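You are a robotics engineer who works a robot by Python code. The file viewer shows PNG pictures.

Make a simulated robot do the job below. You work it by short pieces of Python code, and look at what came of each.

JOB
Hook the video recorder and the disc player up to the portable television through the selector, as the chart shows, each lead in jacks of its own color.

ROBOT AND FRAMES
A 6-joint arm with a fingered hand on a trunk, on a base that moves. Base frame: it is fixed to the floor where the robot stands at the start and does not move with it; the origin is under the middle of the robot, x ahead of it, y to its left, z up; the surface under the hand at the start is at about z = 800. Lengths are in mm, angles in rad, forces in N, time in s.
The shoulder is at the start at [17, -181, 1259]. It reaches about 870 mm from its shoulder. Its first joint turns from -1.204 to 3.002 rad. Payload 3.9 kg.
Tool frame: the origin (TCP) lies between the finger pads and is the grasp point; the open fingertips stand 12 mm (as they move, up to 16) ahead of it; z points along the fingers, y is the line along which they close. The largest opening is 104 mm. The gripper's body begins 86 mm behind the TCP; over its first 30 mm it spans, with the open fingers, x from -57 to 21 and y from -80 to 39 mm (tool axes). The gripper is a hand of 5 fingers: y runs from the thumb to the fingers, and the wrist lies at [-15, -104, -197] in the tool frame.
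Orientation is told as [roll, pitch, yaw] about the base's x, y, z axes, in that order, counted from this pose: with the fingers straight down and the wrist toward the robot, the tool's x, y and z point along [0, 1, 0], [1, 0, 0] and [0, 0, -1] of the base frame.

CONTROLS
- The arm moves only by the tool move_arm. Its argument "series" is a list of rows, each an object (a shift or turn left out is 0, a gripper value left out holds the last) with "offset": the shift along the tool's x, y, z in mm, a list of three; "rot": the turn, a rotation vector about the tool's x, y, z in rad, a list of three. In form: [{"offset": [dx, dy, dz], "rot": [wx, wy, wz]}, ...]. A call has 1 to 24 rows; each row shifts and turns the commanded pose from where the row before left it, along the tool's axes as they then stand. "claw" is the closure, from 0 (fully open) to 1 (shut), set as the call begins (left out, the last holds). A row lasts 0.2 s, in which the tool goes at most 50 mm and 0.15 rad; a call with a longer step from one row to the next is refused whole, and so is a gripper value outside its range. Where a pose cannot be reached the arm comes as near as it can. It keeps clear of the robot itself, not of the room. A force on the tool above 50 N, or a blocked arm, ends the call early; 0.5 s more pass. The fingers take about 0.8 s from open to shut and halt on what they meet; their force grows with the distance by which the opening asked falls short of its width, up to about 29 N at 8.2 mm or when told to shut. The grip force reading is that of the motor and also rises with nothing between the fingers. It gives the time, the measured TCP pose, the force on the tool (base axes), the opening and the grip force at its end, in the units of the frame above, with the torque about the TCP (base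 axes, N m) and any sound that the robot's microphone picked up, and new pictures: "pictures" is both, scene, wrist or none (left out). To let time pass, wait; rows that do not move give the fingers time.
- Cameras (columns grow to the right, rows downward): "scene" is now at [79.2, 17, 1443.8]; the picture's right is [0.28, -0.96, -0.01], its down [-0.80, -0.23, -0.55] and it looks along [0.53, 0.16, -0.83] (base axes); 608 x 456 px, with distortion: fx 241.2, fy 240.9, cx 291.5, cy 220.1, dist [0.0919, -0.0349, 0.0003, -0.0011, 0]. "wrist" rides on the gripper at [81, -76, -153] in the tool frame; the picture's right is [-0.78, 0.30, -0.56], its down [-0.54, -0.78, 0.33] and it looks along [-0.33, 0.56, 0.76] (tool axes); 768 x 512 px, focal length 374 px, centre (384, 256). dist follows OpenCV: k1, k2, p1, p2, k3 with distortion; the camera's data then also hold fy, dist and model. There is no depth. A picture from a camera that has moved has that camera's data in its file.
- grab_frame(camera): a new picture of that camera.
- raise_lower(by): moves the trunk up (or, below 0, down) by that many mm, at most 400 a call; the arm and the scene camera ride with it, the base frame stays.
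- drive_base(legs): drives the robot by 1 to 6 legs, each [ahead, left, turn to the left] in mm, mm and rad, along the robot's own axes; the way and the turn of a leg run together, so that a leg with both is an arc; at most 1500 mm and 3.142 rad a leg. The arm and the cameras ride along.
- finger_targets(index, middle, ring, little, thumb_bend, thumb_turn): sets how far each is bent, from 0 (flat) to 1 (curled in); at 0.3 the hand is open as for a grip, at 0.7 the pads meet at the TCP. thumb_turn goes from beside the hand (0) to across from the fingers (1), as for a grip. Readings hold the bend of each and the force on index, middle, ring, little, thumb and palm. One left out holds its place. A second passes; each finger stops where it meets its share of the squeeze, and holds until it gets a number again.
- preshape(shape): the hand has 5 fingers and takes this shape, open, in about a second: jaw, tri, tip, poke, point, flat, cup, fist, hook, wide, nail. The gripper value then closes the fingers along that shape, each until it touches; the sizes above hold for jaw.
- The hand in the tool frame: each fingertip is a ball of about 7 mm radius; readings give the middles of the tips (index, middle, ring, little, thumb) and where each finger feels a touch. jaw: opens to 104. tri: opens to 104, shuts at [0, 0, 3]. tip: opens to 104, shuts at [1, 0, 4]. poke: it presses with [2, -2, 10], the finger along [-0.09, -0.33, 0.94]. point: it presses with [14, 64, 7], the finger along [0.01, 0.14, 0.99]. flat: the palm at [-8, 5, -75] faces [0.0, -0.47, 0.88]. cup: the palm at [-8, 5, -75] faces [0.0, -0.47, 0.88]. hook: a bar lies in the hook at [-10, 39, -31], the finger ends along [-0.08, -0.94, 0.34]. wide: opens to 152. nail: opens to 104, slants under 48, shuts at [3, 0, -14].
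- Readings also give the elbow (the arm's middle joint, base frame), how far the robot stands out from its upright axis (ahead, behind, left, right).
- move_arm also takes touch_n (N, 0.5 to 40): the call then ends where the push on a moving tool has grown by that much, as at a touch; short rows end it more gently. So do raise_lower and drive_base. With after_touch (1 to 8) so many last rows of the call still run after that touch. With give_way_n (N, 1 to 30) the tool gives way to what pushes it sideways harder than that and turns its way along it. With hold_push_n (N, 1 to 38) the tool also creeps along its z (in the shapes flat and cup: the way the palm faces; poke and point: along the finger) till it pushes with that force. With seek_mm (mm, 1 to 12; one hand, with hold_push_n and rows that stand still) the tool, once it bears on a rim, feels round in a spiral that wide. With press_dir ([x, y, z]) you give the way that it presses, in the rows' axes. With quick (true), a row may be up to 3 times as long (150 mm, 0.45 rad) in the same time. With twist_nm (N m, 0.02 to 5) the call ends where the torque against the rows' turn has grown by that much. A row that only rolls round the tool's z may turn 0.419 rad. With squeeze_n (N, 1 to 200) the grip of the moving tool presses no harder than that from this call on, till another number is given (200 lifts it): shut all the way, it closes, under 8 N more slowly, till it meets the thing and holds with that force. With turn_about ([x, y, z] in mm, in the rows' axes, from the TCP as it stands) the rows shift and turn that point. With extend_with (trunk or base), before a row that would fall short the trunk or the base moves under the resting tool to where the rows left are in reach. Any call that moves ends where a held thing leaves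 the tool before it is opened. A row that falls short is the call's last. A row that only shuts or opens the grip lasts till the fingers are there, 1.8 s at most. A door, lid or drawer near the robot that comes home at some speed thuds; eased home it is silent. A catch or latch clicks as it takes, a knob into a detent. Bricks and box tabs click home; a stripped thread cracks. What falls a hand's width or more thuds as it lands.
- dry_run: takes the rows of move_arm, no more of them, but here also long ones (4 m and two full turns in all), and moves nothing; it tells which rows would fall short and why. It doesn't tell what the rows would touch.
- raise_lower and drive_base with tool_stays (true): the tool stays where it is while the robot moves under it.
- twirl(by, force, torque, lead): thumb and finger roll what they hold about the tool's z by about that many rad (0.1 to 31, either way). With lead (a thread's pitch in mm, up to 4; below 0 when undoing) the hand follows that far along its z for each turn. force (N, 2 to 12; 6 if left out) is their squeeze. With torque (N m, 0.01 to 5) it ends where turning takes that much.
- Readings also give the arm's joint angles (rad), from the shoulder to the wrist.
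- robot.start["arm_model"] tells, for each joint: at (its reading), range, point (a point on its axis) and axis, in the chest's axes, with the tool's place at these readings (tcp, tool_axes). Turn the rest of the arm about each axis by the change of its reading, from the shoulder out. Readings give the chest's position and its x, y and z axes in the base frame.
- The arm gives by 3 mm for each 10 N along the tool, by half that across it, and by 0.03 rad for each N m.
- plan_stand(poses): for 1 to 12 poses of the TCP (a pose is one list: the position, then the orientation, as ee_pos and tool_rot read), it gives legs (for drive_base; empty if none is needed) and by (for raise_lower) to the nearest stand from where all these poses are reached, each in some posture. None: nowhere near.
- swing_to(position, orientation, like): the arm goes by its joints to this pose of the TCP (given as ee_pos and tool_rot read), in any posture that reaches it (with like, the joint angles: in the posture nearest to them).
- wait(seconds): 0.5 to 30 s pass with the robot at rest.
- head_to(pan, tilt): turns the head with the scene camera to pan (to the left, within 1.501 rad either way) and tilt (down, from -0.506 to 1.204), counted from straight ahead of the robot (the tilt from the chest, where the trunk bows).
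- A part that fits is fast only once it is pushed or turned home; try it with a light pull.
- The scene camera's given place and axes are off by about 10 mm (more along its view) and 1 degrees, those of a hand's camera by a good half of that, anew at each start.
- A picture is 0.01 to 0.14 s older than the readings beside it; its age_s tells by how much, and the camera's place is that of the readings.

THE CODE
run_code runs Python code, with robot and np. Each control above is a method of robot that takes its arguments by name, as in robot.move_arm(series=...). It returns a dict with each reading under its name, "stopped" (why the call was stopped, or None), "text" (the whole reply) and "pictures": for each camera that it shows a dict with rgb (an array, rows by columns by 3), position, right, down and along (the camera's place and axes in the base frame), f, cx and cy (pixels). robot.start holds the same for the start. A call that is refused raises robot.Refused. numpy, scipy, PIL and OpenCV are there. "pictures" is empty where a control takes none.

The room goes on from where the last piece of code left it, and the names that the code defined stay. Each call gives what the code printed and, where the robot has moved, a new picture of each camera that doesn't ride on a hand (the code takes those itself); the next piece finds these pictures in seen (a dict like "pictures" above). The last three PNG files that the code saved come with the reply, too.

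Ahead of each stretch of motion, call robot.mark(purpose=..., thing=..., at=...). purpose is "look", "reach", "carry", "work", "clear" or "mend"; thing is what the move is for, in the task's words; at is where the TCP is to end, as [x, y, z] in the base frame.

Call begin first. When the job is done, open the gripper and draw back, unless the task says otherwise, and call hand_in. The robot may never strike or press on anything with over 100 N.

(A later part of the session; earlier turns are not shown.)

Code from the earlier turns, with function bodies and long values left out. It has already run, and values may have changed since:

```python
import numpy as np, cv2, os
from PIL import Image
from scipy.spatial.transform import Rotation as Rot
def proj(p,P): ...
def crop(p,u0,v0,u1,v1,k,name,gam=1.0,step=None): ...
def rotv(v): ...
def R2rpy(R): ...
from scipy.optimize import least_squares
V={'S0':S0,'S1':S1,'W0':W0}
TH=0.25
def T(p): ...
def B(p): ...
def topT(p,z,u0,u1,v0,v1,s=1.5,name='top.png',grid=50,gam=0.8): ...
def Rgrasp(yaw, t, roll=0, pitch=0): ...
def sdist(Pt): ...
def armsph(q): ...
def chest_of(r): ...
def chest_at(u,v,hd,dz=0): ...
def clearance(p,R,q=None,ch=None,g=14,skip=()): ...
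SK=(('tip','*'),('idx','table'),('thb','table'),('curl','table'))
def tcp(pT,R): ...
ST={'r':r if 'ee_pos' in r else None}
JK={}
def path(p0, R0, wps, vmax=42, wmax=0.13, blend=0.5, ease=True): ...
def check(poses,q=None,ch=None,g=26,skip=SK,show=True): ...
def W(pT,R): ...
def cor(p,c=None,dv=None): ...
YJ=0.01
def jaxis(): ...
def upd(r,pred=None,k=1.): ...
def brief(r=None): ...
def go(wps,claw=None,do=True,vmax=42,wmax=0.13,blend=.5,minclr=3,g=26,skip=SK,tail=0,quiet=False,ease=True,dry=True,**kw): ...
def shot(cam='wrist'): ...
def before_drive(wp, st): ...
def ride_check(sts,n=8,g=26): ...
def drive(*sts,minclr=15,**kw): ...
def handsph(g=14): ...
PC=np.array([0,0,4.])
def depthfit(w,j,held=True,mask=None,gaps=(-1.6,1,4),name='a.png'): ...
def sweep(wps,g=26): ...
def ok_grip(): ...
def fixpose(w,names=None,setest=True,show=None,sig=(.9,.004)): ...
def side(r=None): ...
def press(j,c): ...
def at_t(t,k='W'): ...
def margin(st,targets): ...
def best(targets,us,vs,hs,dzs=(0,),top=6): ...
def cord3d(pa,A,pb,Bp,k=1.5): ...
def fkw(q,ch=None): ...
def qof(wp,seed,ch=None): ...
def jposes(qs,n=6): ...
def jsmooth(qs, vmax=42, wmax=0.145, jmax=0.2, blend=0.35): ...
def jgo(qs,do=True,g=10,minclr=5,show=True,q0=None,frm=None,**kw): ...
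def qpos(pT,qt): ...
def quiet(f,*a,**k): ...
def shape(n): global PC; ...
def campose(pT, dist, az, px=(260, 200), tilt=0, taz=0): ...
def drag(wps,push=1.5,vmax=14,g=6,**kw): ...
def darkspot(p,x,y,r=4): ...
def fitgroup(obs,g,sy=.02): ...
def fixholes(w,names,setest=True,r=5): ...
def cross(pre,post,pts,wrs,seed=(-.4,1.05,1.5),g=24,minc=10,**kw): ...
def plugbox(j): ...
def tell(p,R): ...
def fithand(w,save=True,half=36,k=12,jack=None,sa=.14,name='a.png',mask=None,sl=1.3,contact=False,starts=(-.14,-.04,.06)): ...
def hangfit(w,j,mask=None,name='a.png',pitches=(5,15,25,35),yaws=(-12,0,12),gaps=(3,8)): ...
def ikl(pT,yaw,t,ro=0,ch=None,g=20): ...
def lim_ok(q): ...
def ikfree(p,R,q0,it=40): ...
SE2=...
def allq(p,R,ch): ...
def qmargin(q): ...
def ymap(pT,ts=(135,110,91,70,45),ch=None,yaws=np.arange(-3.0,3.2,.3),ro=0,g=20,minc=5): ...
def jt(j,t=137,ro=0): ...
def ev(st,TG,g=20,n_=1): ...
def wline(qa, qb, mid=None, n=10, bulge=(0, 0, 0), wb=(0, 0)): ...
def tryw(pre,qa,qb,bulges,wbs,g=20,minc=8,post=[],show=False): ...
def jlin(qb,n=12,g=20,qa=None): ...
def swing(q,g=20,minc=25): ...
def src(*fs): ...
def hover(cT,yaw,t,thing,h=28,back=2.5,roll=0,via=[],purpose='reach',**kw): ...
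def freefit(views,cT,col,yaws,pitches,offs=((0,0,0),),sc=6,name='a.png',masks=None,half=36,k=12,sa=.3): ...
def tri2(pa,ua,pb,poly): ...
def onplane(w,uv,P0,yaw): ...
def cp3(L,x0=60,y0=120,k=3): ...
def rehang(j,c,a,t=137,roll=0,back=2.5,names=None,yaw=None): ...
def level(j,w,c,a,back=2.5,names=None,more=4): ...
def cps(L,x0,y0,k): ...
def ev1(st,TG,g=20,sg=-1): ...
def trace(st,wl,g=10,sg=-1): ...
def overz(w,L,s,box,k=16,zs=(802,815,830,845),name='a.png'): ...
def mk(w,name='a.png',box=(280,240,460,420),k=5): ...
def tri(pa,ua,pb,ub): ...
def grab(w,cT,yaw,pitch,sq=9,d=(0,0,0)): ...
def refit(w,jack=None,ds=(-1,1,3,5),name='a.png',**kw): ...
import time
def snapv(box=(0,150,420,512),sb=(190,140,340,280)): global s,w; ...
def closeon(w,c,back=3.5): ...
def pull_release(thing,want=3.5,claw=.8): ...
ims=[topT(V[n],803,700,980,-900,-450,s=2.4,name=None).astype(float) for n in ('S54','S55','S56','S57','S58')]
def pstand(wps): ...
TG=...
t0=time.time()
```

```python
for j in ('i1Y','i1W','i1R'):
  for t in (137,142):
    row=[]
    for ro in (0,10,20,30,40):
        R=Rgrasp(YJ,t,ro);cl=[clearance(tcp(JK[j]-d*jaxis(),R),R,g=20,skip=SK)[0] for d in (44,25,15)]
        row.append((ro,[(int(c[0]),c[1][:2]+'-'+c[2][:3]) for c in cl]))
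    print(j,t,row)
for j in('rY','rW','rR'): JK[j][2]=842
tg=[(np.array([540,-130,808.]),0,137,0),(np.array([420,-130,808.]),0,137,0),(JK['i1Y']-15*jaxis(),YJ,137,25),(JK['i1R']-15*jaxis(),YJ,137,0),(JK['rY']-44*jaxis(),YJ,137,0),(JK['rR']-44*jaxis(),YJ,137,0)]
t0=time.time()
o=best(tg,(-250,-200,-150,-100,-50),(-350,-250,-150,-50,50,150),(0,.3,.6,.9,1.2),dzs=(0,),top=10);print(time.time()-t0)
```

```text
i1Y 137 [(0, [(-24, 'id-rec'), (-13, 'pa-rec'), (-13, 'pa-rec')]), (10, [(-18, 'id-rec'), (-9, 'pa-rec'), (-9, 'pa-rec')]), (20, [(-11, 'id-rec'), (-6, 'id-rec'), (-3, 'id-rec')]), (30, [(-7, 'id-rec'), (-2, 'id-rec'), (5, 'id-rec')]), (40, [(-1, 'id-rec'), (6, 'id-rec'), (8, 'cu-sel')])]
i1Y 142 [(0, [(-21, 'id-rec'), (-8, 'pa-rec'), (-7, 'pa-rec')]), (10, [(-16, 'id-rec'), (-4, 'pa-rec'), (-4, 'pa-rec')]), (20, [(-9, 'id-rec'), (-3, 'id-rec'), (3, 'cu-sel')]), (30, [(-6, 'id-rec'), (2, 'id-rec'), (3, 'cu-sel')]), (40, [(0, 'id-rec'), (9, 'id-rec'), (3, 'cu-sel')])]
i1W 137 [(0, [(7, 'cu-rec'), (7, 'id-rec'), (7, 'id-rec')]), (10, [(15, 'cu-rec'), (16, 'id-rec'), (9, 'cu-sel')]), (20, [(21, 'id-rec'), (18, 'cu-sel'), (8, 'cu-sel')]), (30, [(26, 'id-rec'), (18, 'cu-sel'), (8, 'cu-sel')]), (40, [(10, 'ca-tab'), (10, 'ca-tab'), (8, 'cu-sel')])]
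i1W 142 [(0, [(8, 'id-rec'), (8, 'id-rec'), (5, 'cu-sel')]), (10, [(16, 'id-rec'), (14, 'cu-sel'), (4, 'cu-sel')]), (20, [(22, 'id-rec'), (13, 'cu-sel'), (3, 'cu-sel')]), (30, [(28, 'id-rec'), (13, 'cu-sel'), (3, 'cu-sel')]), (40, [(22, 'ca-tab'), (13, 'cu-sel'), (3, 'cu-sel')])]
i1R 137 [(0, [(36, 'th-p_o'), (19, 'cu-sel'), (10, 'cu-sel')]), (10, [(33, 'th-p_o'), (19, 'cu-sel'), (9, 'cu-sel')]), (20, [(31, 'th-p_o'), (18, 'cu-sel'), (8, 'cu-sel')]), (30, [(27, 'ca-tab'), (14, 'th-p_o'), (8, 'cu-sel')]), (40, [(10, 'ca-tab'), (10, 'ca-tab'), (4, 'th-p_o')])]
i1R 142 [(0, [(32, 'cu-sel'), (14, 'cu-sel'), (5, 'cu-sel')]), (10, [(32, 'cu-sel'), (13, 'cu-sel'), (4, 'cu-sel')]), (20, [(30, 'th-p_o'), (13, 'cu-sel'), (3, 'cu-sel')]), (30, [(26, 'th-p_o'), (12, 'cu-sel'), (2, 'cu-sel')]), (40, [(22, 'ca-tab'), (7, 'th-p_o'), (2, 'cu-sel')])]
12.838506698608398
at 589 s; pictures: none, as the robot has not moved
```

```python
far=[(np.array([862,-770,808.]),-1.24,150,0),(np.array([888,-720,808.]),-1.4,150,10)]
b1=(np.array([560,-140,808.]),0,137,0);b2=(np.array([440,-140,808.]),0,137,0)
i1=[(JK['i1Y']-15*jaxis(),YJ+.06,137,35),(JK['i1R']-15*jaxis(),YJ,137,0)]
rr=[(JK['rY']-44*jaxis(),YJ,137,0),(JK['rR']-44*jaxis(),YJ,137,0)]
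print('far');o=best(far,(60,),(-520,-450,-380,-300),(.3,.5,.7,.9),dzs=(0,-80),top=6)
print('far+i1');o=best(far[:1]+i1+[b1],(60,),(-480,-420,-360,-300),(.7,.85,1.0,1.15),dzs=(0,-80),top=4)
print('i1');o=best(i1+[b1,b2],(-20,20,60),(-250,-150,-50,50,150),(0,.3,.6,.9),dzs=(0,),top=6)
print('rec');o=best(rr+[b1,b2],(-250,-180,-110,-40),(-100,0,100,200,300),(-.3,0,.3,.6),dzs=(0,),top=6)
```

```text
far
(np.float64(0.61), (60, -520, 0.7, -80), [[0.36, 0.81, 1.12, 0.21, -0.96, 0.04], [0.51, 0.64, 0.96, -0.18, -0.87, 0.33]])
(np.float64(0.55), (60, -450, 0.7, -80), [[0.26, 0.95, 1.06, 0.39, -0.84, 0.0], [0.41, 0.77, 0.95, -0.02, -0.79, 0.31]])
(np.float64(0.49), (60, -520, 0.9, 0), [[-0.05, 0.97, 1.01, 0.29, -0.68, 0.4], [0.2, 0.8, 0.84, -0.15, -0.68, 0.69]])
(np.float64(0.47), (60, -380, 0.7, -80), [[0.23, 1.03, 0.91, 0.58, -0.71, -0.14], [0.35, 0.88, 0.87, 0.13, -0.67, 0.26]])
(np.float64(0.36), (60, -450, 0.9, 0), [[-0.16, 1.05, 0.91, 0.45, -0.51, 0.35], [0.08, 0.89, 0.78, -0.04, -0.55, 0.71]])
(np.float64(0.32), (60, -450, 0.5, -80), [[0.71, 0.62, 0.81, 0.14, -0.84, -0.3], [0.77, 0.49, 0.67, -0.26, -0.68, 0.13]])
far+i1
(np.float64(0.05), (60, -300, 0.85, -80), [[-0.16, 1.27, 0.65, 1.26, -0.43, -0.4], [0.04, 0.32, 1.87, 0.6, -0.44, -0.86], [0.13, 0.29, 2.0, 0.21, -1.14, -0.86], [-0.1, 0.0, 2.19, -0.01, -1.12, -0.98]])
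(np.float64(0.03), (60, -360, 1.0, 0), [[-0.34, 1.13, 0.61, 1.08, -0.26, -0.08], [0.04, 0.29, 1.6, 0.58, -0.18, -0.88], [0.06, 0.29, 1.77, 0.08, -0.88, -0.72], [-0.13, 0.03, 1.91, -0.16, -0.82, -0.76]])
i1
(np.float64(0.38), (60, 150, 0, 0), [[0.53, 0.4, 1.0, 1.79, -1.27, -2.16], [0.42, 0.39, 1.42, 1.12, -1.23, -1.94], [0.06, 0.55, 1.72, 1.26, -1.06, -1.88], [-0.43, 0.88, 2.07, 1.4, -0.66, -1.8]])
(np.float64(0.34), (-20, 50, 0.3, 0), [[0.47, 0.52, 1.01, 1.92, -1.03, -2.15], [0.36, 0.51, 1.43, 1.09, -1.01, -1.73], [-0.03, 0.63, 1.75, 1.11, -0.82, -1.6], [-0.5, 0.77, 2.11, 0.93, -0.53, -1.33]])
(np.float64(0.32), (20, 50, 0, 0), [[0.62, 0.19, 0.95, 1.6, -1.17, -2.13], [0.53, 0.12, 1.34, 0.84, -1.22, -1.9], [0.19, 0.2, 1.7, 0.9, -1.19, -1.84], [-0.2, 0.31, 2.09, 0.93, -1.1, -1.74]])
(np.float64(0.29), (-20, -50, 0.3, 0), [[0.47, 0.33, 1.14, 1.67, -0.91, -2.02], [0.41, 0.26, 1.45, 0.79, -1.05, -1.65], [0.07, 0.28, 1.78, 0.76, -0.98, -1.56], [-0.29, 0.24, 2.14, 0.64, -0.94, -1.48]])
(np.float64(0.27), (-20, -50, 0.6, 0), [[0.11, 0.74, 1.34, 2.21, -0.61, -2.13], [0.0, 0.74, 1.69, 0.96, -0.7, -1.26], [-0.36, 0.75, 1.92, 0.69, -0.5, -0.99], [-0.71, 0.64, 2.17, 0.24, -0.42, -0.71]])
(np.float64(0.27), (20, 50, 0.3, 0), [[0.28, 0.57, 1.27, 1.96, -0.93, -2.07], [0.2, 0.56, 1.62, 1.08, -0.97, -1.63], [-0.19, 0.68, 1.89, 1.08, -0.73, -1.52], [-0.65, 0.8, 2.18, 0.81, -0.43, -1.24]])
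rec
(np.float64(0.16), (-250, 0, 0.6, 0), [[-0.09, 0.11, 2.06, 0.3, -1.0, -1.21], [-0.26, 0.42, 2.12, 0.44, -0.84, -1.03], [0.73, 0.67, 0.56, 1.37, -0.87, -2.19], [-0.05, 0.85, 1.53, 1.27, -0.58, -1.51]])
(np.float64(0.05), (-180, 100, 0.3, 0), [[-0.19, 0.0, 2.2, 0.48, -1.16, -1.54], [-0.31, 0.39, 2.23, 0.69, -0.94, -1.36], [0.75, 0.52, 0.68, 1.27, -1.01, -2.24], [0.09, 0.71, 1.53, 1.33, -0.84, -1.79]])
(np.float64(0.02), (-40, 200, 0, 0), [[-0.48, 0.11, 2.43, 0.75, -1.21, -1.75], [-0.6, 0.67, 2.39, 0.97, -0.77, -1.55], [0.5, 0.47, 1.14, 1.27, -1.19, -2.16], [0.0, 0.72, 1.68, 1.47, -0.99, -1.97]])
at 589 s; pictures: none, as the robot has not moved
```

```python
TG={'Y770':([862,-770,808],-1.24,150,0),'Y730':([848,-730,808],-1.24,150,0),'Y770b':([862,-770,808],-1.24,162,0),'Y770c':([862,-770,808],-1.0,155,0),'R720':([885,-720,808],-1.4,155,10),'R740b':([880,-740,808],-1.3,160,0),
'Yplug':([788,-580,808],1.9,42,0),'Rplug':([885,-530,808],1.57,42,0),'up':([760,-640,1250],-.9,140,0),'up2':([560,-350,1250],-.3,135,0)}
for st in [(60,-420,.85,0),(60,-420,.75,-60),(70,-430,.8,-40)]: ev(st,TG,n_=2)
ev((-23,-11,0,0),{'i1Y':(JK['i1Y']-15*jaxis(),YJ+.06,137,35),'i1W':jt('i1W',137,10),'i1R':jt('i1R'),'b1':b1,'b2':b2},n_=2)
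```

```text
stand (60, -420, 0.85, 0)
  Y770   [0.0, 1.01, 0.8, 0.52, -0.5, 0.11] m0.77 [(33.0, 'curl', 'lip'), (36.0, 'hub', 'disc')] | [0.09, 1.1, 0.42, -1.89, 0.38, 2.44] m0.39 [(33.0, 'curl', 'lip'), (38.0, 'hub', 'wallR')]
  Y730   [-0.12, 1.01, 1.0, 0.37, -0.59, 0.36] m0.97 [(14.0, 'hub', 'disc'), (47.0, 'curl', 'lip')] | [-0.07, 1.16, 0.72, -2.23, 0.46, 2.98] m0.02 [(37.0, 'cam', 'disc'), (47.0, 'curl', 'lip')]
  Y770b  [0.14, 1.06, 0.65, 1.04, -0.55, -0.33] m0.62 [(31.0, 'curl', 'lip'), (59.0, 'palm', 'wallB')]
  Y770c  [-0.01, 1.1, 0.76, 1.22, -0.45, -0.6] m0.72 [(35.0, 'cam', 'disc'), (37.0, 'curl', 'lip')] | [0.29, 1.04, 0.11, -1.19, 0.52, 1.43] m0.08 [(27.0, 'hub', 'disc'), (36.0, 'hub', 'wallR')]
  R720   [0.13, 0.91, 0.74, 0.15, -0.46, 0.53] m0.71 [(14.0, 'curl', 'lip'), (19.0, 'hub', 'disc')]
  R740b  [0.36, 0.97, 0.55, 0.73, -0.58, -0.23] m0.51 [(13.0, 'curl', 'lip'), (42.0, 'palm', 'wallB')]
  Yplug  none
  Rplug  none
  up     none
  up2    none
stand (60, -420, 0.75, -60)
  Y770   [0.11, 1.03, 0.99, 0.5, -0.7, 0.05] m0.95 [(33.0, 'curl', 'lip'), (37.0, 'fore', 'disc')] | [0.18, 1.17, 0.67, -2.17, 0.57, 2.69] m0.31 [(33.0, 'curl', 'lip'), (39.0, 'hub', 'wallR')]
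  Y730   [0.03, 1.03, 1.16, 0.41, -0.78, 0.22] m1.03 [(22.0, 'hub', 'disc'), (47.0, 'curl', 'lip')] | [0.07, 1.2, 0.89, -2.33, 0.65, 2.99] m0.01 [(37.0, 'cam', 'disc'), (47.0, 'curl', 'lip')]
  Y770b  [0.2, 1.08, 0.88, 0.88, -0.72, -0.2] m0.84 [(31.0, 'curl', 'lip'), (59.0, 'palm', 'wallB')] | [0.34, 1.13, 0.41, -1.81, 0.64, 2.28] m0.37 [(7.0, 'hub', 'wallR'), (31.0, 'curl', 'lip')]
  Y770c  [0.06, 1.13, 0.96, 1.03, -0.61, -0.43] m0.93 [(35.0, 'cam', 'disc'), (37.0, 'curl', 'lip')] | [0.21, 1.14, 0.48, -1.55, 0.58, 1.93] m0.44 [(3.0, 'hub', 'wallR'), (35.0, 'cam', 'disc')]
  R720   [0.23, 0.91, 0.95, 0.21, -0.67, 0.37] m0.91 [(14.0, 'curl', 'lip'), (17.0, 'fore', 'disc')]
  R740b  [0.41, 0.97, 0.79, 0.61, -0.78, -0.14] m0.76 [(13.0, 'curl', 'lip'), (42.0, 'palm', 'wallB')] | [0.51, 1.08, 0.4, -2.14, 0.65, 2.48] m0.37 [(13.0, 'curl', 'lip'), (42.0, 'palm', 'wallB')]
  Yplug  [0.23, 1.09, 0.82, 1.99, -0.99, -0.34] m0.79 [(23.0, 'palm', 'table'), (52.0, 'wrist', 'wallR')] | [0.41, 0.96, 0.27, -1.12, 1.16, 2.32] m0.24 [(-13.0, 'fore', 'disc'), (23.0, 'palm', 'table')]
  Rplug  [0.8, 0.86, 0.39, 1.44, -0.84, -0.19] m0.35 [(6.0, 'curl', 'lip'), (23.0, 'palm', 'table')]
  up     none
  up2    none
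stand (70, -430, 0.8, -40)
  Y770   [-0.11, 1.09, 1.05, 0.49, -0.63, 0.27] m1.02 [(26.0, 'hub', 'disc'), (33.0, 'curl', 'lip')] | [-0.04, 1.22, 0.73, -2.11, 0.5, 2.85] m0.15 [(33.0, 'curl', 'lip'), (42.0, 'hub', 'wallR')]
  Y730   [-0.17, 1.08, 1.2, 0.39, -0.72, 0.43] m0.98 [(12.0, 'hub', 'disc'), (47.0, 'curl', 'lip')]
  Y770b  [-0.07, 1.15, 0.98, 0.94, -0.6, 0.01] m0.94 [(31.0, 'curl', 'lip'), (59.0, 'palm', 'wallB')] | [0.07, 1.17, 0.51, -1.63, 0.56, 2.37] m0.48 [(3.0, 'hub', 'wallR'), (31.0, 'curl', 'lip')]
  Y770c  [-0.21, 1.2, 1.04, 1.05, -0.45, -0.21] m0.94 [(35.0, 'cam', 'disc'), (37.0, 'curl', 'lip')] | [-0.06, 1.17, 0.57, -1.35, 0.48, 1.97] m0.54 [(1.0, 'hub', 'wallR'), (35.0, 'cam', 'disc')]
  R720   [0.06, 0.96, 1.0, 0.18, -0.64, 0.56] m0.97 [(14.0, 'curl', 'lip'), (15.0, 'fore', 'disc')] | [0.09, 1.15, 0.82, -2.52, 0.54, -2.93] m0.07 [(14.0, 'curl', 'lip'), (43.0, 'curl', 'wallB')]
  R740b  [0.17, 1.03, 0.9, 0.67, -0.72, 0.04] m0.87 [(13.0, 'curl', 'lip'), (42.0, 'palm', 'wallB')] | [0.26, 1.13, 0.51, -2.01, 0.6, 2.6] m0.40 [(13.0, 'curl', 'lip'), (42.0, 'palm', 'wallB')]
  Yplug  [0.04, 1.14, 0.87, 2.18, -0.89, -0.4] m0.68 [(23.0, 'palm', 'table'), (52.0, 'wrist', 'wallR')] | [0.18, 0.98, 0.41, -0.92, 1.08, 2.33] m0.38 [(-11.0, 'fore', 'disc'), (23.0, 'palm', 'table')]
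  Rplug  [0.49, 0.92, 0.66, 1.56, -0.74, -0.03] m0.63 [(6.0, 'curl', 'lip'), (23.0, 'palm', 'table')]
  up     none
  up2    none
stand (-23, -11, 0, 0)
  i1Y    none
  i1W    [0.68, -0.01, 1.05, 0.9, -1.08, -1.95] m0.22 [(9.0, 'curl', 'sel'), (17.0, 'idx', 'rec')] | [0.72, 0.09, 0.62, -1.92, 0.95, 0.75] m0.35 [(9.0, 'curl', 'sel'), (17.0, 'idx', 'rec')]
  i1R    [0.68, -0.01, 1.1, 0.72, -1.13, -1.94] m0.22 [(10.0, 'curl', 'sel'), (31.0, 'thb', 'p_oY')] | [0.71, 0.13, 0.73, -2.12, 0.98, 0.84] m0.38 [(10.0, 'curl', 'sel'), (31.0, 'thb', 'p_oY')]
  b1     [0.32, 0.01, 1.54, 0.72, -1.19, -1.88] m0.12 [(44.0, 'cam', 'table'), (52.0, 'curl', 'rec')] | [0.35, 0.2, 1.2, -2.1, 1.02, 0.96] m0.32 [(44.0, 'cam', 'table'), (52.0, 'curl', 'rec')]
  b2     [-0.04, 0.01, 1.98, 0.7, -1.25, -1.82] m0.01 [(45.0, 'palm', 'chart'), (46.0, 'palm', 'table')] | [-0.02, 0.29, 1.65, -2.08, 1.0, 1.1] m0.29 [(45.0, 'palm', 'chart'), (46.0, 'palm', 'table')]
at 589 s; pictures: none, as the robot has not moved
```

```python
F=(60,-420,.78,-55);chF=chest_at(*F)
def tr(ch,q,wps,g=20,vmax=30):
    p0,R0=fkw(q,ch);return check(path(p0,R0,wps,vmax=vmax),q=q,ch=ch,g=g)
q0=np.array(ST['r']['joint angles'])
for P1,y1 in (([640,-400,1040],.1),([660,-450,1040],-.1),([660,-500,1040],-.3)):
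    wp=W(P1,Rgrasp(y1,140));p_,R_=before_drive(wp,F);p_=p_+[0,0,55];print(P1,y1,'now at',tell(p_,R_))
    e,c_,q1=tr(chest_of(ST['r']),q0,[(p_,R_)])
    e,c_,q2=tr(chF,q1,[W([800,-690,960],Rgrasp(-.9,148)),W([870,-815,850],Rgrasp(-1.3,152)),W([873,-818,808],Rgrasp(-1.3,152))])
for up,y,t in (([800,-720,1100],-.9,125),([720,-640,1280],-.5,100),([760,-680,1280],-.6,95)):
    print(up,y,t);tr(chF,q2,[W([865,-800,900],Rgrasp(-1.2,148)),W([820,-740,1080],Rgrasp(-.9,128)),W(up,Rgrasp(y,t))],g=4)
```

```text
[640, -400, 1040] 0.1 now at [ 399.   -410.   1095.     -0.69    0.      3.  ]
rows 11 ik err 129.6 jump 0.84 q end [ 0.26  1.12  0.    2.47  1.21 -1.34 -0.54] [(108.0, 'curl', 'tv', 0), (113.0, 'idx', 'p_tvW', 0), (115.0, 'idx', 'p_tvY', 0), (130.0, 'idx', 'p_tvR', 1)]
rows 24 ik err 325.0 jump 0.41 q end [ 0.26  1.05  0.    0.69  0.67 -0.62 -0.18] [(21.0, 'curl', 'lip', 23), (38.0, 'curl', 'wallR', 23), (51.0, 'curl', 'wallB', 23), (53.0, 'curl', 'tv', 5)]
[660, -450, 1040] -0.1 now at [ 377.   -459.   1095.     -0.89    0.      3.  ]
rows 12 ik err 204.1 jump 0.31 q end [-0.08  1.7   0.    2.51  1.25 -0.78 -0.25] [(108.0, 'curl', 'tv', 0), (113.0, 'idx', 'p_tvW', 0), (115.0, 'idx', 'p_tvY', 0), (129.0, 'idx', 'p_tvR', 1)]
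rows 24 ik err 331.2 jump 0.86 q end [ 0.26  1.05  0.    0.69  0.67 -0.62 -0.18] [(21.0, 'curl', 'lip', 23), (38.0, 'curl', 'wallR', 23), (51.0, 'curl', 'wallB', 23), (64.0, 'palm', 'tv', 6)]
[660, -500, 1040] -0.3 now at [ 342.   -494.   1095.     -1.09    0.      3.  ]
rows 14 ik err 192.8 jump 0.34 q end [ 0.08  1.52  0.    2.51  1.19 -1.23 -0.03] [(108.0, 'curl', 'tv', 0), (112.0, 'idx', 'p_tvW', 0), (115.0, 'idx', 'p_tvR', 0), (200.0, 'thb', 'disc', 7)]
rows 23 ik err 299.3 jump 0.96 q end [-1.15  1.86  0.    0.8   0.62  0.14  1.62] [(21.0, 'curl', 'lip', 22), (38.0, 'curl', 'wallR', 22), (51.0, 'curl', 'wallB', 22), (58.0, 'palm', 'tv', 4)]
[800, -720, 1100] -0.9 125
rows 12 ik err 303.5 jump 0.86 q end [ 0.05  1.89  0.    1.84 -2.06  0.99  3.  ] [(5.0, 'curl', 'wallB', 0), (13.0, 'hub', 'wallR', 2), (86.0, 'hub', 'tv', 7), (87.0, 'idx', 'lip', 2)]
[720, -640, 1280] -0.5 100
rows 19 ik err 404.8 jump 0.88 q end [ 0.92  1.53  0.    2.19 -2.07  1.55  2.43] [(5.0, 'curl', 'wallB', 0), (13.0, 'hub', 'wallR', 2), (87.0, 'idx', 'lip', 2), (92.0, 'fore', 'tv', 8)]
[760, -680, 1280] -0.6 95
rows 18 ik err 445.5 jump 0.88 q end [ 0.83  1.54  0.    2.15 -2.14  1.44  2.34] [(5.0, 'curl', 'wallB', 0), (13.0, 'hub', 'wallR', 2), (87.0, 'idx', 'lip', 2), (92.0, 'fore', 'tv', 8)]
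at 589 s; pictures: none, as the robot has not moved
```

```python
def q7(q): q=np.array(q,float);return np.r_[q[:2],0,q[2:]] if len(q)==6 else q
def ride_q(q,a,b,n=10,g=20):
    out=[]
    for k in np.linspace(0,1,n+1):
        st=np.array(a)+(np.array(b)-np.array(a))*k;ch=chest_at(*st);p,R=fkw(q,ch);out.append((clearance(p,R,q,ch,g,SK)[0],tell(p,R)[:4].tolist()))
    return min(out),out[0][1],out[-1][1]
def jl(qs,ch,g=20,n=8,show=False):
    out=[]
    for qa,qb in zip(qs[:-1],qs[1:]):
        for k in np.linspace(0,1,n+1):
            q=qa+(qb-qa)*k;p,R=fkw(q,ch);out.append((clearance(p,R,q,ch,g,SK)[0],tell(p,R)[:5].tolist()))
            if show: print(out[-1])
    return min(out)
qh=qof(W([865,-805,880],Rgrasp(-1.25,152)),[.2,1.05,.9,.6,-.7,0],chF);print(qh.round(2))
for qt in ([.55,.8,1.7,1.0,-1.3,-.8],[.6,.75,1.55,.9,-1.3,-.7],[.6,.9,1.6,.9,-1.25,-.6],[.7,.7,1.6,.9,-1.4,-.9]):
    qt=q7(qt);print(qt,'\n  ',jl([q0,qt],chest_of(ST['r'])),'\n  ',ride_q(qt,(-23,-11,0,-55),F),'\n  ',jl([qt,qh],chF))
```

```text
[-0.53  1.5   0.    1.11  0.96 -0.46  0.4 ]
[ 0.55  0.8   0.    1.7   1.   -1.3  -0.8 ] 
   ((97.0, 'curl', 'tv'), [598.0, -259.0, 1033.0, 0.01, 0.0]) 
   (((-93.0, 'palm', 'tv'), [783.0, -326.0, 1002.0, 0.01]), [557.0, -452.0, 1002.0, -0.77], [783.0, -326.0, 1002.0, 0.01]) 
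   ((-93.0, 'palm', 'tv'), [783.0, -326.0, 1002.0, 0.01, 7.0])
[ 0.6   0.75  0.    1.55  0.9  -1.3  -0.7 ] 
   ((94.0, 'curl', 'tv'), [588.0, -348.0, 1018.0, -0.36, 3.0]) 
   (((-87.0, 'curl', 'tv'), [810.0, -343.0, 974.0, -0.19]), [565.0, -484.0, 974.0, -0.97], [810.0, -343.0, 974.0, -0.19]) 
   ((-87.0, 'curl', 'tv'), [810.0, -343.0, 974.0, -0.19, 7.0])
[ 0.6   0.9   0.    1.6   0.9  -1.25 -0.6 ] 
   ((95.0, 'curl', 'tv'), [591.0, -337.0, 1031.0, -0.28, 1.0]) 
   (((-42.0, 'idx', 'tv'), [838.0, -392.0, 1037.0, -0.3]), [550.0, -538.0, 1037.0, -1.08], [838.0, -392.0, 1037.0, -0.3]) 
   ((-42.0, 'idx', 'tv'), [838.0, -392.0, 1037.0, -0.3, 8.0])
[ 0.7  0.7  0.   1.6  0.9 -1.4 -0.9] 
   ((92.0, 'curl', 'tv'), [592.0, -363.0, 1045.0, -0.38, 2.0]) 
   (((-107.0, 'curl', 'tv'), [802.0, -310.0, 1024.0, 0.02]), [582.0, -455.0, 1024.0, -0.76], [802.0, -310.0, 1024.0, 0.02]) 
   ((-107.0, 'curl', 'tv'), [802.0, -310.0, 1024.0, 0.02, 5.0])
at 589 s; pictures: none, as the robot has not moved
```

```python
def qposc(pT,qt,ch):
    qt=q7(qt)
    def mk_(x): q=qt.copy();q[[0,1,3]]=x;return q
    def f(x): p,R=fkw(mk_(x),ch);return np.r_[T(p+R@PC)-pT,(x-qt[[0,1,3]])*.01]
    o=least_squares(f,qt[[0,1,3]]);return mk_(o.x),np.linalg.norm(o.fun[:3])
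def lift(ch,q,pts,wend=None,g=4,n=4,show=True):
    p,R=fkw(q,ch);P=[T(p+R@PC)]+[np.array(x,float) for x in pts];L=np.r_[0,np.cumsum(np.linalg.norm(np.diff(P,axis=0),axis=1))];w0=q[4:].copy();out=[]
    for s_ in np.linspace(0,L[-1],n*len(pts)+1)[1:]:
        X=np.array([np.interp(s_,L,np.array(P)[:,i]) for i in range(3)]);qq=q.copy()
        if wend is not None: qq[4:]=w0+(np.array(wend)-w0)*s_/L[-1]
        q,e=qposc(X,qq,ch);p,R=fkw(q,ch);out.append(q)
        if show: print('   ',X.round(0),q[[0,1,3,4,5,6]].round(2),'e%.0f'%e,'zdir',T(R[:,2]).round(1),clearance(p,R,q,ch,g,SK)[0])
    return out
for st in [(70,-430,.45,-100),(70,-430,.6,-70)]:
    ch=chest_at(*st);print(st)
    ev(st,{'Y':([873,-818,808],-1.3,152,0),'Yh':([868,-810,860],-1.3,152,0),'R':([880,-790,808],-1.4,155,10),'Rh':([878,-785,860],-1.4,155,10),'Yplug':([788,-580,808],1.9,42,0),'Rplug':([885,-530,808],1.57,42,0)})
    q=qof(W([873,-818,808],Rgrasp(-1.3,152)),[.5,.8,.8,.3,-.8,0],ch)
    lift(ch,q,[[850,-770,950],[780,-680,1100],[720,-600,1230]],n=2)
```

```text
(70, -430, 0.45, -100)
stand (70, -430, 0.45, -100)
  Y      [0.93, 0.65, 0.52, 0.19, -0.76, -0.45] m0.48 [(21.0, 'curl', 'lip')] | [0.98, 0.82, 0.3, -2.64, 0.65, 2.34] m0.22 [(-5.0, 'hub', 'wallR')]
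  Yh     [0.85, 0.69, 0.8, 0.22, -0.98, -0.39] m0.77 [(46.0, 'curl', 'wallR')] | [0.88, 0.88, 0.62, -2.66, 0.88, 2.49] m0.20 [(0.0, 'hub', 'wallR')]
  R      [0.74, 0.63, 0.76, 0.12, -0.71, -0.12] m0.72 [(9.0, 'elbow', 'disc')] | [0.76, 0.82, 0.61, -2.66, 0.63, 2.71] m0.20 [(17.0, 'hub', 'wallR')]
  Rh     [0.73, 0.67, 0.94, 0.15, -0.88, -0.11] m0.90 [(24.0, 'elbow', 'disc')] | [0.75, 0.87, 0.79, -2.68, 0.8, 2.79] m0.18 [(22.0, 'hub', 'wallR')]
  Yplug  [0.72, 0.71, 0.86, 1.36, -1.23, -0.17] m0.78 [(23.0, 'palm', 'table')] | [0.85, 0.71, 0.28, -1.66, 1.2, 2.45] m0.24 [(-16.0, 'fore', 'disc')]
  Rplug  none
    [ 860. -791.  887.] [ 1.56  0.69 -0.15  0.19 -0.76 -0.45] e0 zdir [ 0.  -0.1 -1. ] (41.0, 'palm', 'wallR')
    [ 844. -762.  963.] [ 1.92  0.75 -0.43  0.19 -0.76 -0.45] e0 zdir [ 0.   0.1 -1. ] (24.0, 'wrist', 'wallR')
    [ 813. -722. 1030.] [ 2.25  0.82 -0.69  0.19 -0.76 -0.45] e0 zdir [ 0.1  0.4 -0.9] (8.0, 'wrist', 'wallR')
    [ 781. -682. 1097.] [ 2.53  0.89 -0.89  0.19 -0.76 -0.45] e0 zdir [ 0.1  0.5 -0.8] (2.0, 'wrist', 'wallR')
    [ 751. -641. 1163.] [ 2.76  0.91 -1.03  0.19 -0.76 -0.45] e0 zdir [ 0.1  0.7 -0.7] (10.0, 'wrist', 'wallR')
    [ 720. -600. 1230.] [ 2.92  0.85 -1.13  0.19 -0.76 -0.45] e0 zdir [ 0.2  0.7 -0.7] (13.0, 'elbow', 'wallR')
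(70, -430, 0.6, -70)
stand (70, -430, 0.6, -70)
  Y      [0.61, 0.83, 0.69, 0.38, -0.75, -0.31] m0.66 [(21.0, 'curl', 'lip')] | [0.68, 0.99, 0.39, -2.39, 0.61, 2.4] m0.36 [(-6.0, 'hub', 'wallR')]
  Yh     [0.5, 0.91, 0.95, 0.42, -0.92, -0.2] m0.92 [(46.0, 'curl', 'wallR')] | [0.55, 1.08, 0.68, -2.4, 0.79, 2.6] m0.40 [(-1.0, 'hub', 'wallR')]
  R      [0.46, 0.81, 0.86, 0.24, -0.65, 0.08] m0.82 [(19.0, 'curl', 'lip')] | [0.49, 0.99, 0.64, -2.47, 0.54, 2.82] m0.18 [(17.0, 'hub', 'wallR')]
  Rh     [0.4, 0.89, 1.05, 0.3, -0.81, 0.12] m1.01 [(45.0, 'idx', 'lip')] | [0.43, 1.08, 0.83, -2.48, 0.69, 2.95] m0.05 [(24.0, 'hub', 'wallR')]
  Yplug  [0.46, 0.9, 0.91, 1.64, -1.08, -0.2] m0.88 [(23.0, 'palm', 'table')] | [0.59, 0.85, 0.36, -1.39, 1.15, 2.42] m0.32 [(-15.0, 'fore', 'disc')]
  Rplug  [0.96, 0.68, 0.37, 1.22, -0.85, -0.15] m0.34 [(6.0, 'curl', 'lip')]
    [ 860. -791.  887.] [ 0.13  1.04  1.3   0.38 -0.75 -0.31] e0 zdir [ 0.4 -0.6 -0.7] (28.0, 'cam', 'disc')
    [ 844. -762.  963.] [-0.23  1.38  1.59  0.38 -0.75 -0.31] e0 zdir [ 0.6 -0.7 -0.4] (-19.0, 'elbow', 'wallR')
    [ 813. -722. 1030.] [-0.34  1.6   1.7   0.38 -0.75 -0.31] e39 zdir [ 0.7 -0.6 -0.3] (-14.0, 'elbow', 'wallR')
    [ 781. -682. 1097.] [-0.19  1.6   1.8   0.38 -0.75 -0.31] e75 zdir [ 0.8 -0.5 -0.2] (-14.0, 'elbow', 'wallR')
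    [ 751. -641. 1163.] [-0.04  1.6   1.92  0.38 -0.75 -0.31] e95 zdir [ 0.9 -0.4 -0.2] (-14.0, 'elbow', 'wallR')
    [ 720. -600. 1230.] [ 0.12  1.61  2.05  0.38 -0.75 -0.31] e99 zdir [ 1.  -0.3 -0.1] (-15.0, 'elbow', 'wallR')
at 589 s; pictures: none, as the robot has not moved
```

```python
IX=[0,1,3,4,5,6]
def clv(q,ch,g=4,skip=SK):
    p,R=fkw(q,ch);c,rad,nm=handsph(g);Pw=p+c@R.T;c2,r2,n2=armsph(q);Pw=np.vstack([Pw,ch[0]+c2@ch[1].T]);rad=np.r_[rad,r2];nm=list(nm)+n2
    D=sdist(T(Pw));out=[]
    for k,d in D.items():
        d=d-rad;m=np.array([(n,k) in skip or (n,'*') in skip for n in nm]);d[m]=999;out.append(d.min())
    return p,R,np.array(out)
def qfree(X,q,ch,g=4,clr=40,wq=15,Rw=None,wR=0,sg=-1,qpref=None,wp=0):
    def mk_(x): z=q.copy();z[IX]=x;return z
    def f(x):
        z=mk_(x);p,R,c=clv(z,ch,g);h=lambda v:np.maximum(v,0)
        r=[T(p+R@PC)-X,(x-q[IX])*wq,h(clr-c)*.6,150*h(np.array([z[1]-1.3,.15-.35*max(z[0],0)-z[1],.4-sg*z[5],abs(z[5])-1.85,.45-z[3],z[3]-2.35,abs(z[4])-2.6,abs(z[6])-2.7,-.9-z[0]]))]
        if Rw is not None: r.append(wR*Rot.from_matrix(Rw.T@R).as_rotvec())
        if qpref is not None: r.append(wp*(x-q7(qpref)[IX]))
        return np.concatenate(r)
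    o=least_squares(f,q[IX],max_nfev=40);return mk_(o.x),np.linalg.norm(o.fun[:3])
def follow(ch,q,pts,step=60,show=True,g=4,**kw):
    p,R=fkw(q,ch);P=np.array([T(p+R@PC)]+[np.array(x,float) for x in pts]);L=np.r_[0,np.cumsum(np.linalg.norm(np.diff(P,axis=0),axis=1))];out=[]
    for s_ in np.linspace(0,L[-1],int(np.ceil(L[-1]/step))+1)[1:]:
        X=np.array([np.interp(s_,L,P[:,i]) for i in range(3)]);q,e=qfree(X,q,ch,g=g,**kw);p,R=fkw(q,ch);out.append(q)
        if show: print('   ',X.round(0),q[IX].round(2),'e%.0f'%e,'z',T(R[:,2]).round(1),clearance(p,R,q,ch,g,SK)[0])
    return out
t0=time.time()
for st in [(70,-400,.6,-80)]:
    ch=chest_at(*st);print(st)
    q=qof(W([873,-818,808],Rgrasp(-1.3,152)),[.5,.8,.8,.3,-.8,0],ch);print(q.round(2))
    qs=follow(ch,q,[[850,-770,950],[780,-660,1100],[720,-560,1240],[600,-350,1260],[600,-150,1200]],step=70)
print(time.time()-t0)
```

```text
(70, -400, 0.6, -80)
[ 0.67  0.87  0.    0.59  0.45 -0.72 -0.43]
    [ 863. -797.  869.] [ 0.78  0.92  0.7   0.48 -1.05 -0.4 ] e1 z [-0.  -0.4 -0.9] (51.0, 'palm', 'wallB')
    [ 853. -776.  931.] [ 0.88  0.95  0.79  0.51 -1.3  -0.38] e0 z [-0.1 -0.3 -1. ] (55.0, 'palm', 'wallB')
    [ 834. -745.  984.] [ 0.98  0.96  0.88  0.55 -1.54 -0.36] e0 z [-0.1 -0.2 -1. ] (68.0, 'palm', 'wallB')
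    [ 811. -709. 1034.] [ 1.08  0.95  0.97  0.6  -1.76 -0.34] e0 z [-0.2 -0.1 -1. ] (84.0, 'palm', 'wallB')
    [ 788. -672. 1083.] [ 1.05  1.04  1.15  0.9  -1.86 -0.26] e1 z [-0.2 -0.  -1. ] (91.0, 'wrist', 'wallR')
    [ 766. -636. 1133.] [ 1.01  1.13  1.36  1.17 -1.86 -0.21] e1 z [-0.1  0.  -1. ] (99.0, 'wrist', 'wallR')
    [ 744. -600. 1184.] [ 1.05  1.16  1.51  1.31 -1.85 -0.18] e0 z [ 0.1  0.1 -1. ] (94.0, 'elbow', 'wallR')
    [ 723. -564. 1234.] [ 1.13  1.14  1.61  1.38 -1.85 -0.16] e0 z [ 0.2  0.1 -1. ] (100.0, 'elbow', 'wallR')
    [ 691. -510. 1245.] [ 1.14  1.09  1.72  1.5  -1.85 -0.14] e0 z [ 0.2  0.2 -1. ] (114.0, 'elbow', 'wallR')
    [ 659. -453. 1250.] [ 1.16  1.01  1.8   1.58 -1.85 -0.12] e0 z [ 0.2  0.2 -1. ] (111.0, 'idx', 'tv')
    [ 627. -396. 1256.] [ 1.17  0.9   1.87  1.64 -1.82 -0.11] e0 z [ 0.1  0.3 -0.9] (120.0, 'thb', 'tv')
    [ 600. -339. 1257.] [ 1.16  0.77  1.89  1.67 -1.77 -0.11] e0 z [ 0.1  0.4 -0.9] (134.0, 'thb', 'tv')
    [ 600. -276. 1238.] [ 1.11  0.61  1.82  1.62 -1.68 -0.12] e0 z [-0.1  0.5 -0.9] (108.0, 'curl', 'tv')
    [ 600. -213. 1219.] [ 1.07  0.45  1.73  1.56 -1.6  -0.13] e0 z [-0.2  0.6 -0.8] (81.0, 'curl', 'tv')
    [ 600. -150. 1200.] [ 1.04  0.3   1.63  1.49 -1.5  -0.15] e0 z [-0.4  0.6 -0.7] (50.0, 'wrist', 'tv')
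3.450881242752075
at 589 s; pictures: none, as the robot has not moved
```

```python
F=(70,-420,.6,-80);chF=chest_at(*F)
qh=qof(W([868,-810,860],Rgrasp(-1.3,152)),[.5,.9,.9,.4,-.9,-.2],chF);print(qh.round(2))
qs=follow(chF,qh,[[800,-690,950],[640,-480,1000]],step=60,g=20,qpref=[.6,.6,1.7,.9,-1.5,-1.0],wp=6)
qt=qs[-1]
print(jl([q0,qt],chest_of(ST['r'])),ride_q(qt,(-23,-11,0,-80),F))
```

```text
[ 0.51  0.94  0.    0.95  0.46 -0.93 -0.22]
    [ 846. -771.  890.] [ 0.51  0.96  1.13  0.53 -1.19 -0.32] e0 z [ 0.1 -0.5 -0.9] (69.0, 'elbow', 'disc')
    [ 823. -731.  919.] [ 0.52  0.97  1.29  0.6  -1.39 -0.4 ] e0 z [ 0.  -0.5 -0.9] (73.0, 'elbow', 'disc')
    [ 801. -692.  949.] [ 0.53  0.98  1.45  0.67 -1.56 -0.47] e0 z [ 0.1 -0.5 -0.9] (76.0, 'elbow', 'disc')
    [ 769. -649.  960.] [ 0.54  0.96  1.59  0.75 -1.72 -0.52] e0 z [ 0.1 -0.5 -0.9] (71.0, 'elbow', 'disc')
    [ 737. -607.  970.] [ 0.54  0.93  1.73  0.83 -1.84 -0.56] e0 z [ 0.1 -0.5 -0.9] (64.0, 'elbow', 'disc')
    [ 705. -565.  980.] [ 0.48  0.95  1.92  0.95 -1.85 -0.57] e0 z [ 0.2 -0.5 -0.9] (63.0, 'elbow', 'disc')
    [ 672. -522.  990.] [ 0.46  0.95  2.08  1.04 -1.85 -0.59] e0 z [ 0.3 -0.4 -0.9] (59.0, 'elbow', 'disc')
    [ 640. -480. 1000.] [ 0.46  0.91  2.2   1.12 -1.85 -0.62] e0 z [ 0.4 -0.3 -0.9] (52.0, 'elbow', 'disc')
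((97.0, 'curl', 'tv'), [598.0, -259.0, 1033.0, 0.01, 0.0]) (((52.0, 'elbow', 'disc'), [626.0, -473.0, 1000.0, -0.01]), [414.0, -382.0, 1000.0, -0.55], [640.0, -480.0, 1000.0, 0.05])
at 589 s; pictures: none, as the robot has not moved
```

```python
th='yellow lead for the recorder'
robot.mark(purpose='reach',thing=th,at=tcp(np.array([873,-818,808.]),Rgrasp(-1.3,152)).tolist())
jgo([qt],g=20,do=False,show=False)
r=jgo([qt],g=20,show=False)
r=upd(robot.raise_lower(by=-80));brief();print(r['stands out'],r['chest position'],r['chest axes'][0])
```

```text
rows 8 [(107.0, 'curl', 'tv', 0), (112.0, 'idx', 'p_tvW', 0), (113.0, 'idx', 'p_tvR', 0), (208.0, 'thb', 'disc', 4)]
every row is in reach
rows 8 [(107.0, 'curl', 'tv', 0), (112.0, 'idx', 'p_tvW', 0), (113.0, 'idx', 'p_tvR', 0), (208.0, 'thb', 'disc', 4)]
t 590.7 | pinch [ 409.4 -384.4 1074.8] F [-0.4  0.   0.8] gap 20.0 grip 0.1 ff [0.0, 0.0, 0.0, 0.0, 0.0, 0.0] q [ 0.48  0.86  2.21  1.08 -1.9  -0.62]
t 592.3 | pinch [ 408.9 -386.3  996.6] F [-0.7 -0.1  0.7] gap 20.0 grip 0.1 ff [0.0, 0.1, 0.1, 0.1, 0.0, 0.1] q [ 0.47  1.02  2.27  1.2  -1.78 -0.54]
[484.0, 324.0, 288.0, 548.0] [-24.6, -22.7, 1175.8] [0.9685, 0.2347, -0.0835]
at 592 s; pictures: scene
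```

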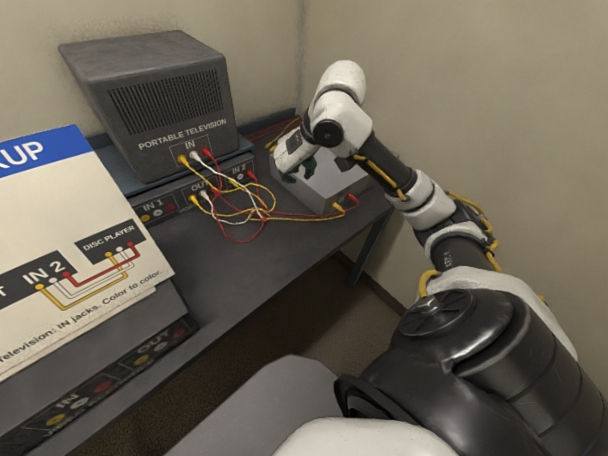

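```python
def chest_at(u,v,hd,dz=0):
    Rz=rotv([0,0,hd+TH]);k=-dz/80.;return B([u,v,0])+Rz@np.array([-19.6+13.4*k,-5,1257+dz]),Rz@rotv([0,0.0265+.057*k,0])
chF=chest_at(*F)
ev(F,{'Y':([873,-818,808],-1.3,152,0),'Yh':([868,-810,860],-1.3,152,0),'R':([880,-790,808],-1.4,155,10)},n_=2)
assert ride_check([F])>25
r=drive(F);print(r['stands out'],r['text'].split('\n')[-1])
```

```text
stand (70, -420, 0.6, -80)
  Y      [0.55, 0.9, 0.82, 0.46, -0.79, -0.26] m0.79 [(21.0, 'curl', 'lip'), (38.0, 'curl', 'wallR')] | [0.62, 1.05, 0.51, -2.31, 0.66, 2.45] m0.48 [(-7.0, 'hub', 'wallR'), (21.0, 'curl', 'lip')]
  Yh     [0.46, 1.0, 1.04, 0.51, -0.93, -0.16] m1.00 [(46.0, 'curl', 'wallR'), (49.0, 'idx', 'lip')] | [-1.03, 1.96, 1.11, 0.85, -0.17, 1.1] m0.13 [(46.0, 'curl', 'wallR'), (49.0, 'idx', 'lip')] | [-1.11, 1.96, 0.81, -0.41, 0.17, 2.39] m0.05 [(2.0, 'hub', 'wallR'), (49.0, 'idx', 'lip')] | [0.52, 1.15, 0.74, -2.31, 0.8, 2.62] m0.38 [(-1.0, 'hub', 'wallR'), (49.0, 'idx', 'lip')]
  R      [0.41, 0.89, 0.96, 0.31, -0.69, 0.12] m0.93 [(17.0, 'elbow', 'disc'), (19.0, 'curl', 'lip')] | [0.45, 1.06, 0.72, -2.39, 0.57, 2.86] m0.14 [(17.0, 'hub', 'wallR'), (19.0, 'curl', 'lip')]
ride (53.0, 'palm', 'tv')
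ride (53.0, 'palm', 'tv')
t 595.8 | pinch [ 641.4 -479.4  996.2] F [ 0.1  0.6 -0.2] gap 20.0 grip 0.0 ff [0.0, 0.0, 0.0, 0.0, 0.0, 0.0] q [ 0.47  1.02  2.27  1.2  -1.78 -0.54]
   base [  73. -425.] 0.605
[484.0, 326.0, 289.0, 546.0] head pan, tilt: [-0.667, 0.789]
at 596 s; pictures: scene
```

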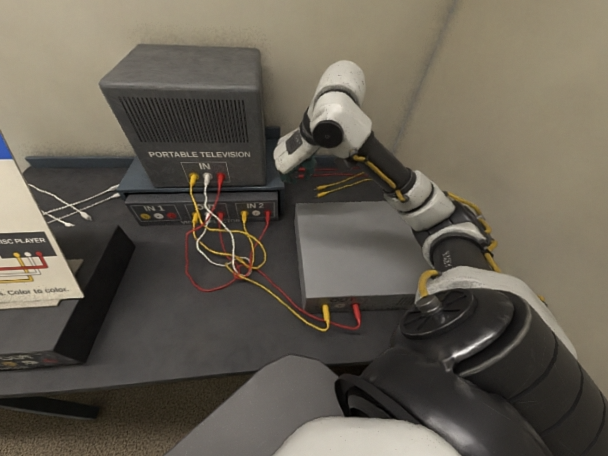

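```python
s=shot('scene');w=shot();sF=s
im=np.ascontiguousarray(crop(s,120,140,400,340,4,None,.8))
for j in JK:
    x,y=proj(cor(s),B(JK[j]))[0];cv2.drawMarker(im,(int((x-120+.5)*4),int((y-140+.5)*4)),(0,255,255),markerSize=8)
Image.fromarray(im).save('a.png')
topT(s,803,560,980,-60,440,s=2.2,name='b.png')
crop(w,0,0,768,512,1.5,'c.png',.8)
```

```text
at 596 s; pictures: a.png, b.png, c.png
```

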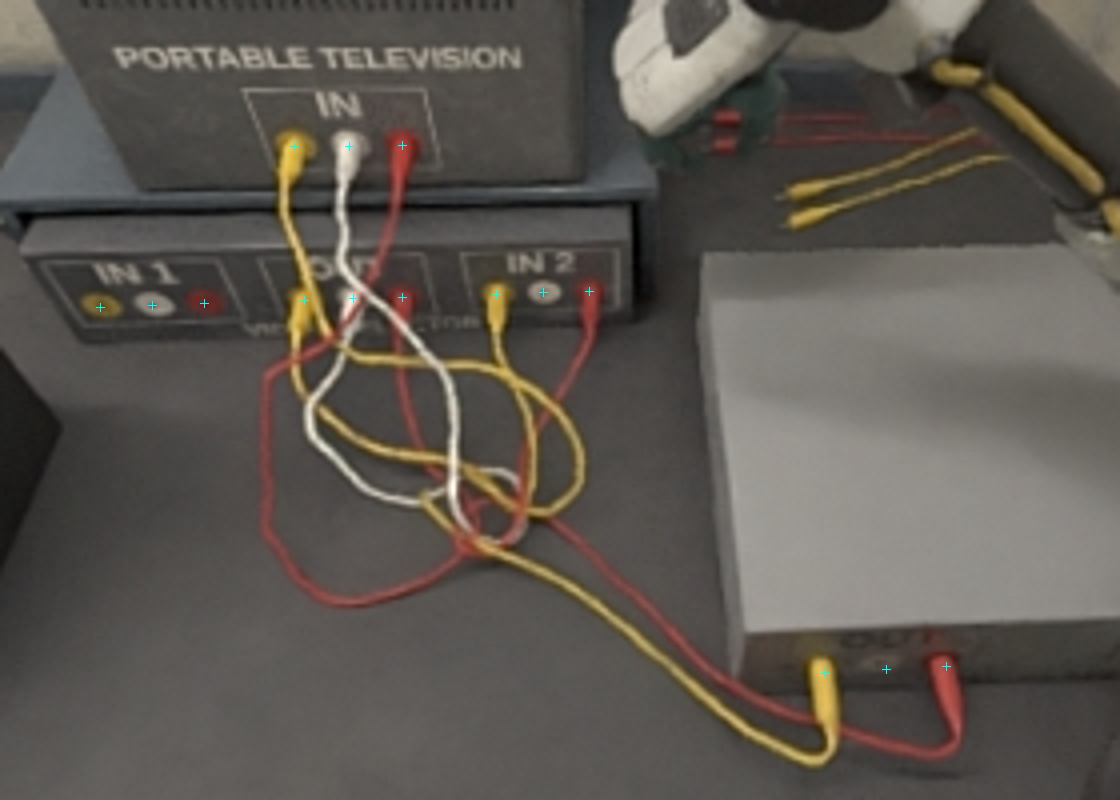

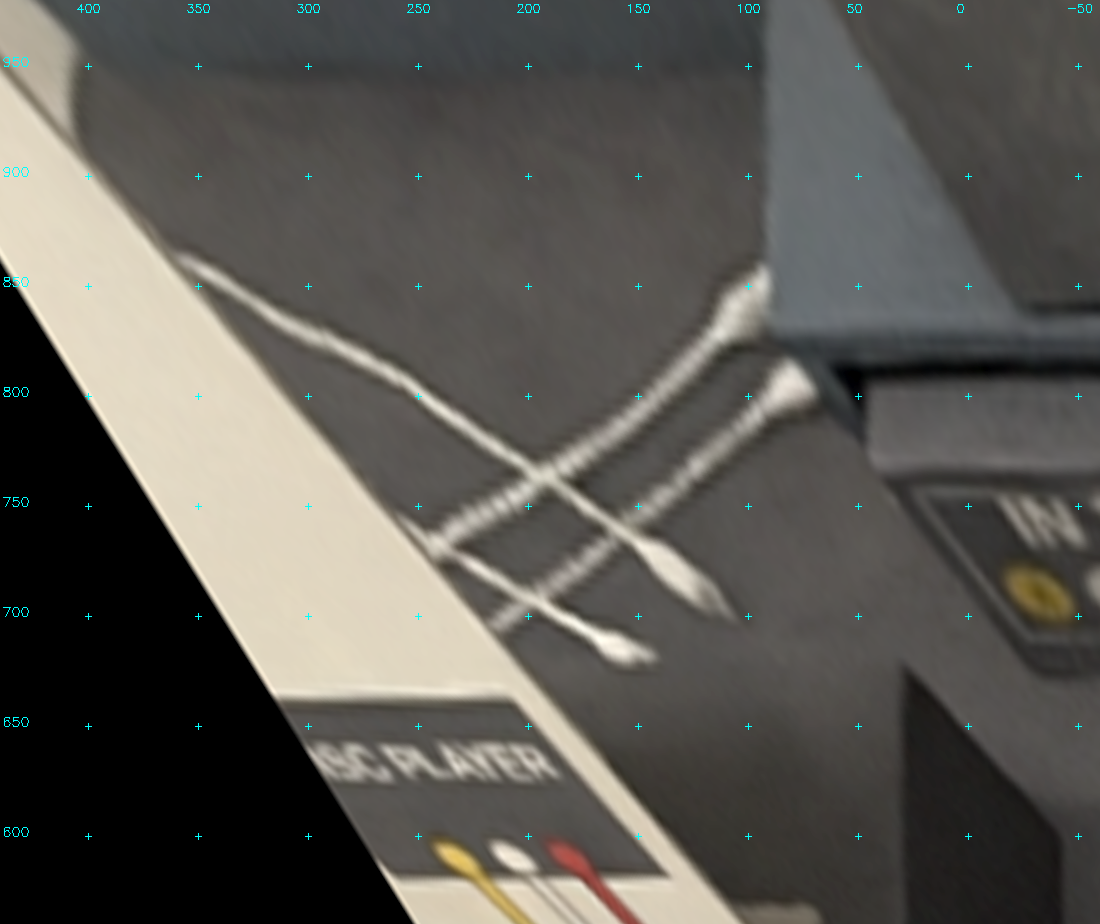

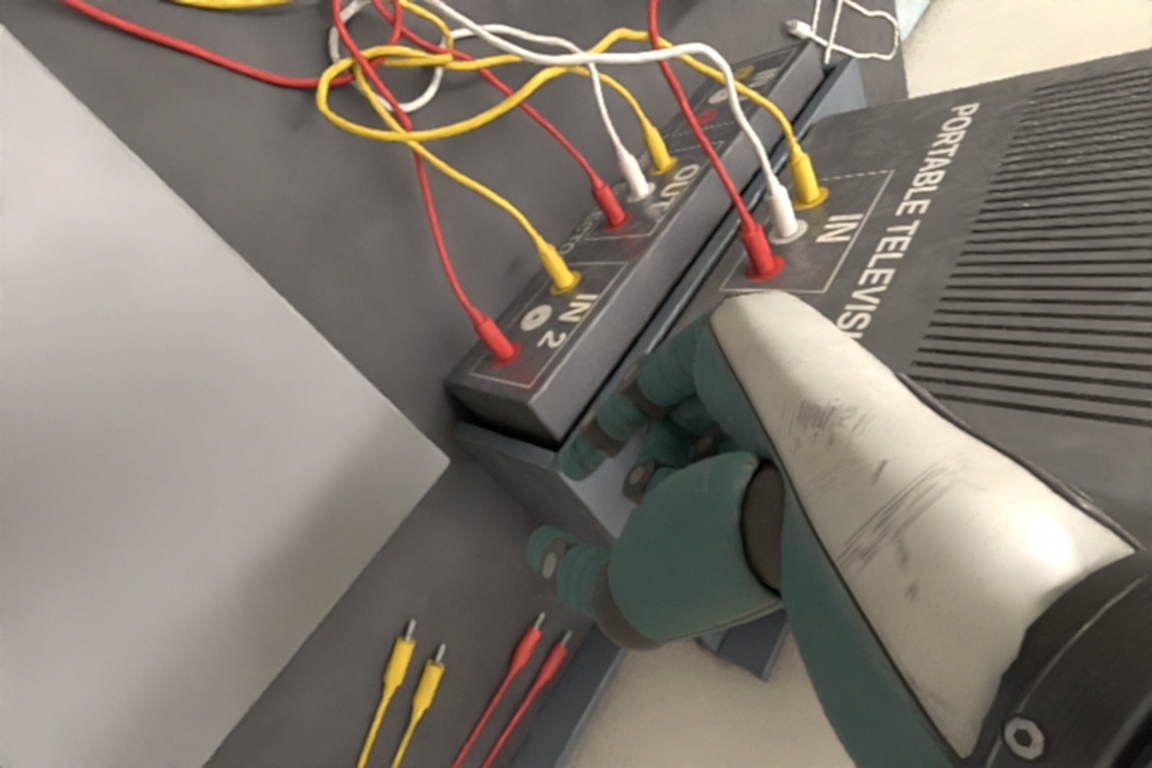

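```python
Rf=Rgrasp(-1.25,150)
wps=[W([740,-600,985],Rgrasp(-.6,148)),W([835,-745,925],Rgrasp(-1.1,150))]
go(wps,g=20,do=False)
r=go(wps,g=20,claw=.8,minclr=20)
w=shot();crop(w,0,0,768,512,1.5,'a.png',.8);topT(w,802,740,980,-900,-560,s=3.2,name='b.png')
```

```text
rows 12 ik err 128.6 jump 0.74 q end [ 0.    1.35  0.    1.56  0.76 -0.92  0.16] [(5.0, 'elbow', 'wallR', 11), (52.0, 'palm', 'tv', 0), (85.0, 'elbow', 'disc', 8), (93.0, 'curl', 'wallB', 11)]
would fall short: row 2, 3, 4, 5, 6 (row 2: the arm can't take that pose from this posture; short by 10.0 mm and 0.052 rad; another posture of the arm reaches the last pose; with extend_with the robot looks for a place from which the rows are in reach)
rows 12 ik err 128.6 jump 0.74 q end [ 0.    1.35  0.    1.56  0.76 -0.92  0.16] [(5.0, 'elbow', 'wallR', 11), (52.0, 'palm', 'tv', 0), (85.0, 'elbow', 'disc', 8), (93.0, 'curl', 'wallB', 11)]
Traceback (most recent call last):
  File "code352", line 5, in <module>
    r=go(wps,g=20,claw=.8,minclr=20)
  File "code43", line 23, in go
    assert e<3 and c>=minclr,('plan fails',e,c)
           ^^^^^^^^^^^^^^^^^
AssertionError: ('plan fails', np.float64(128.63244469612454), 5.0)
at 596 s; pictures: scene
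```

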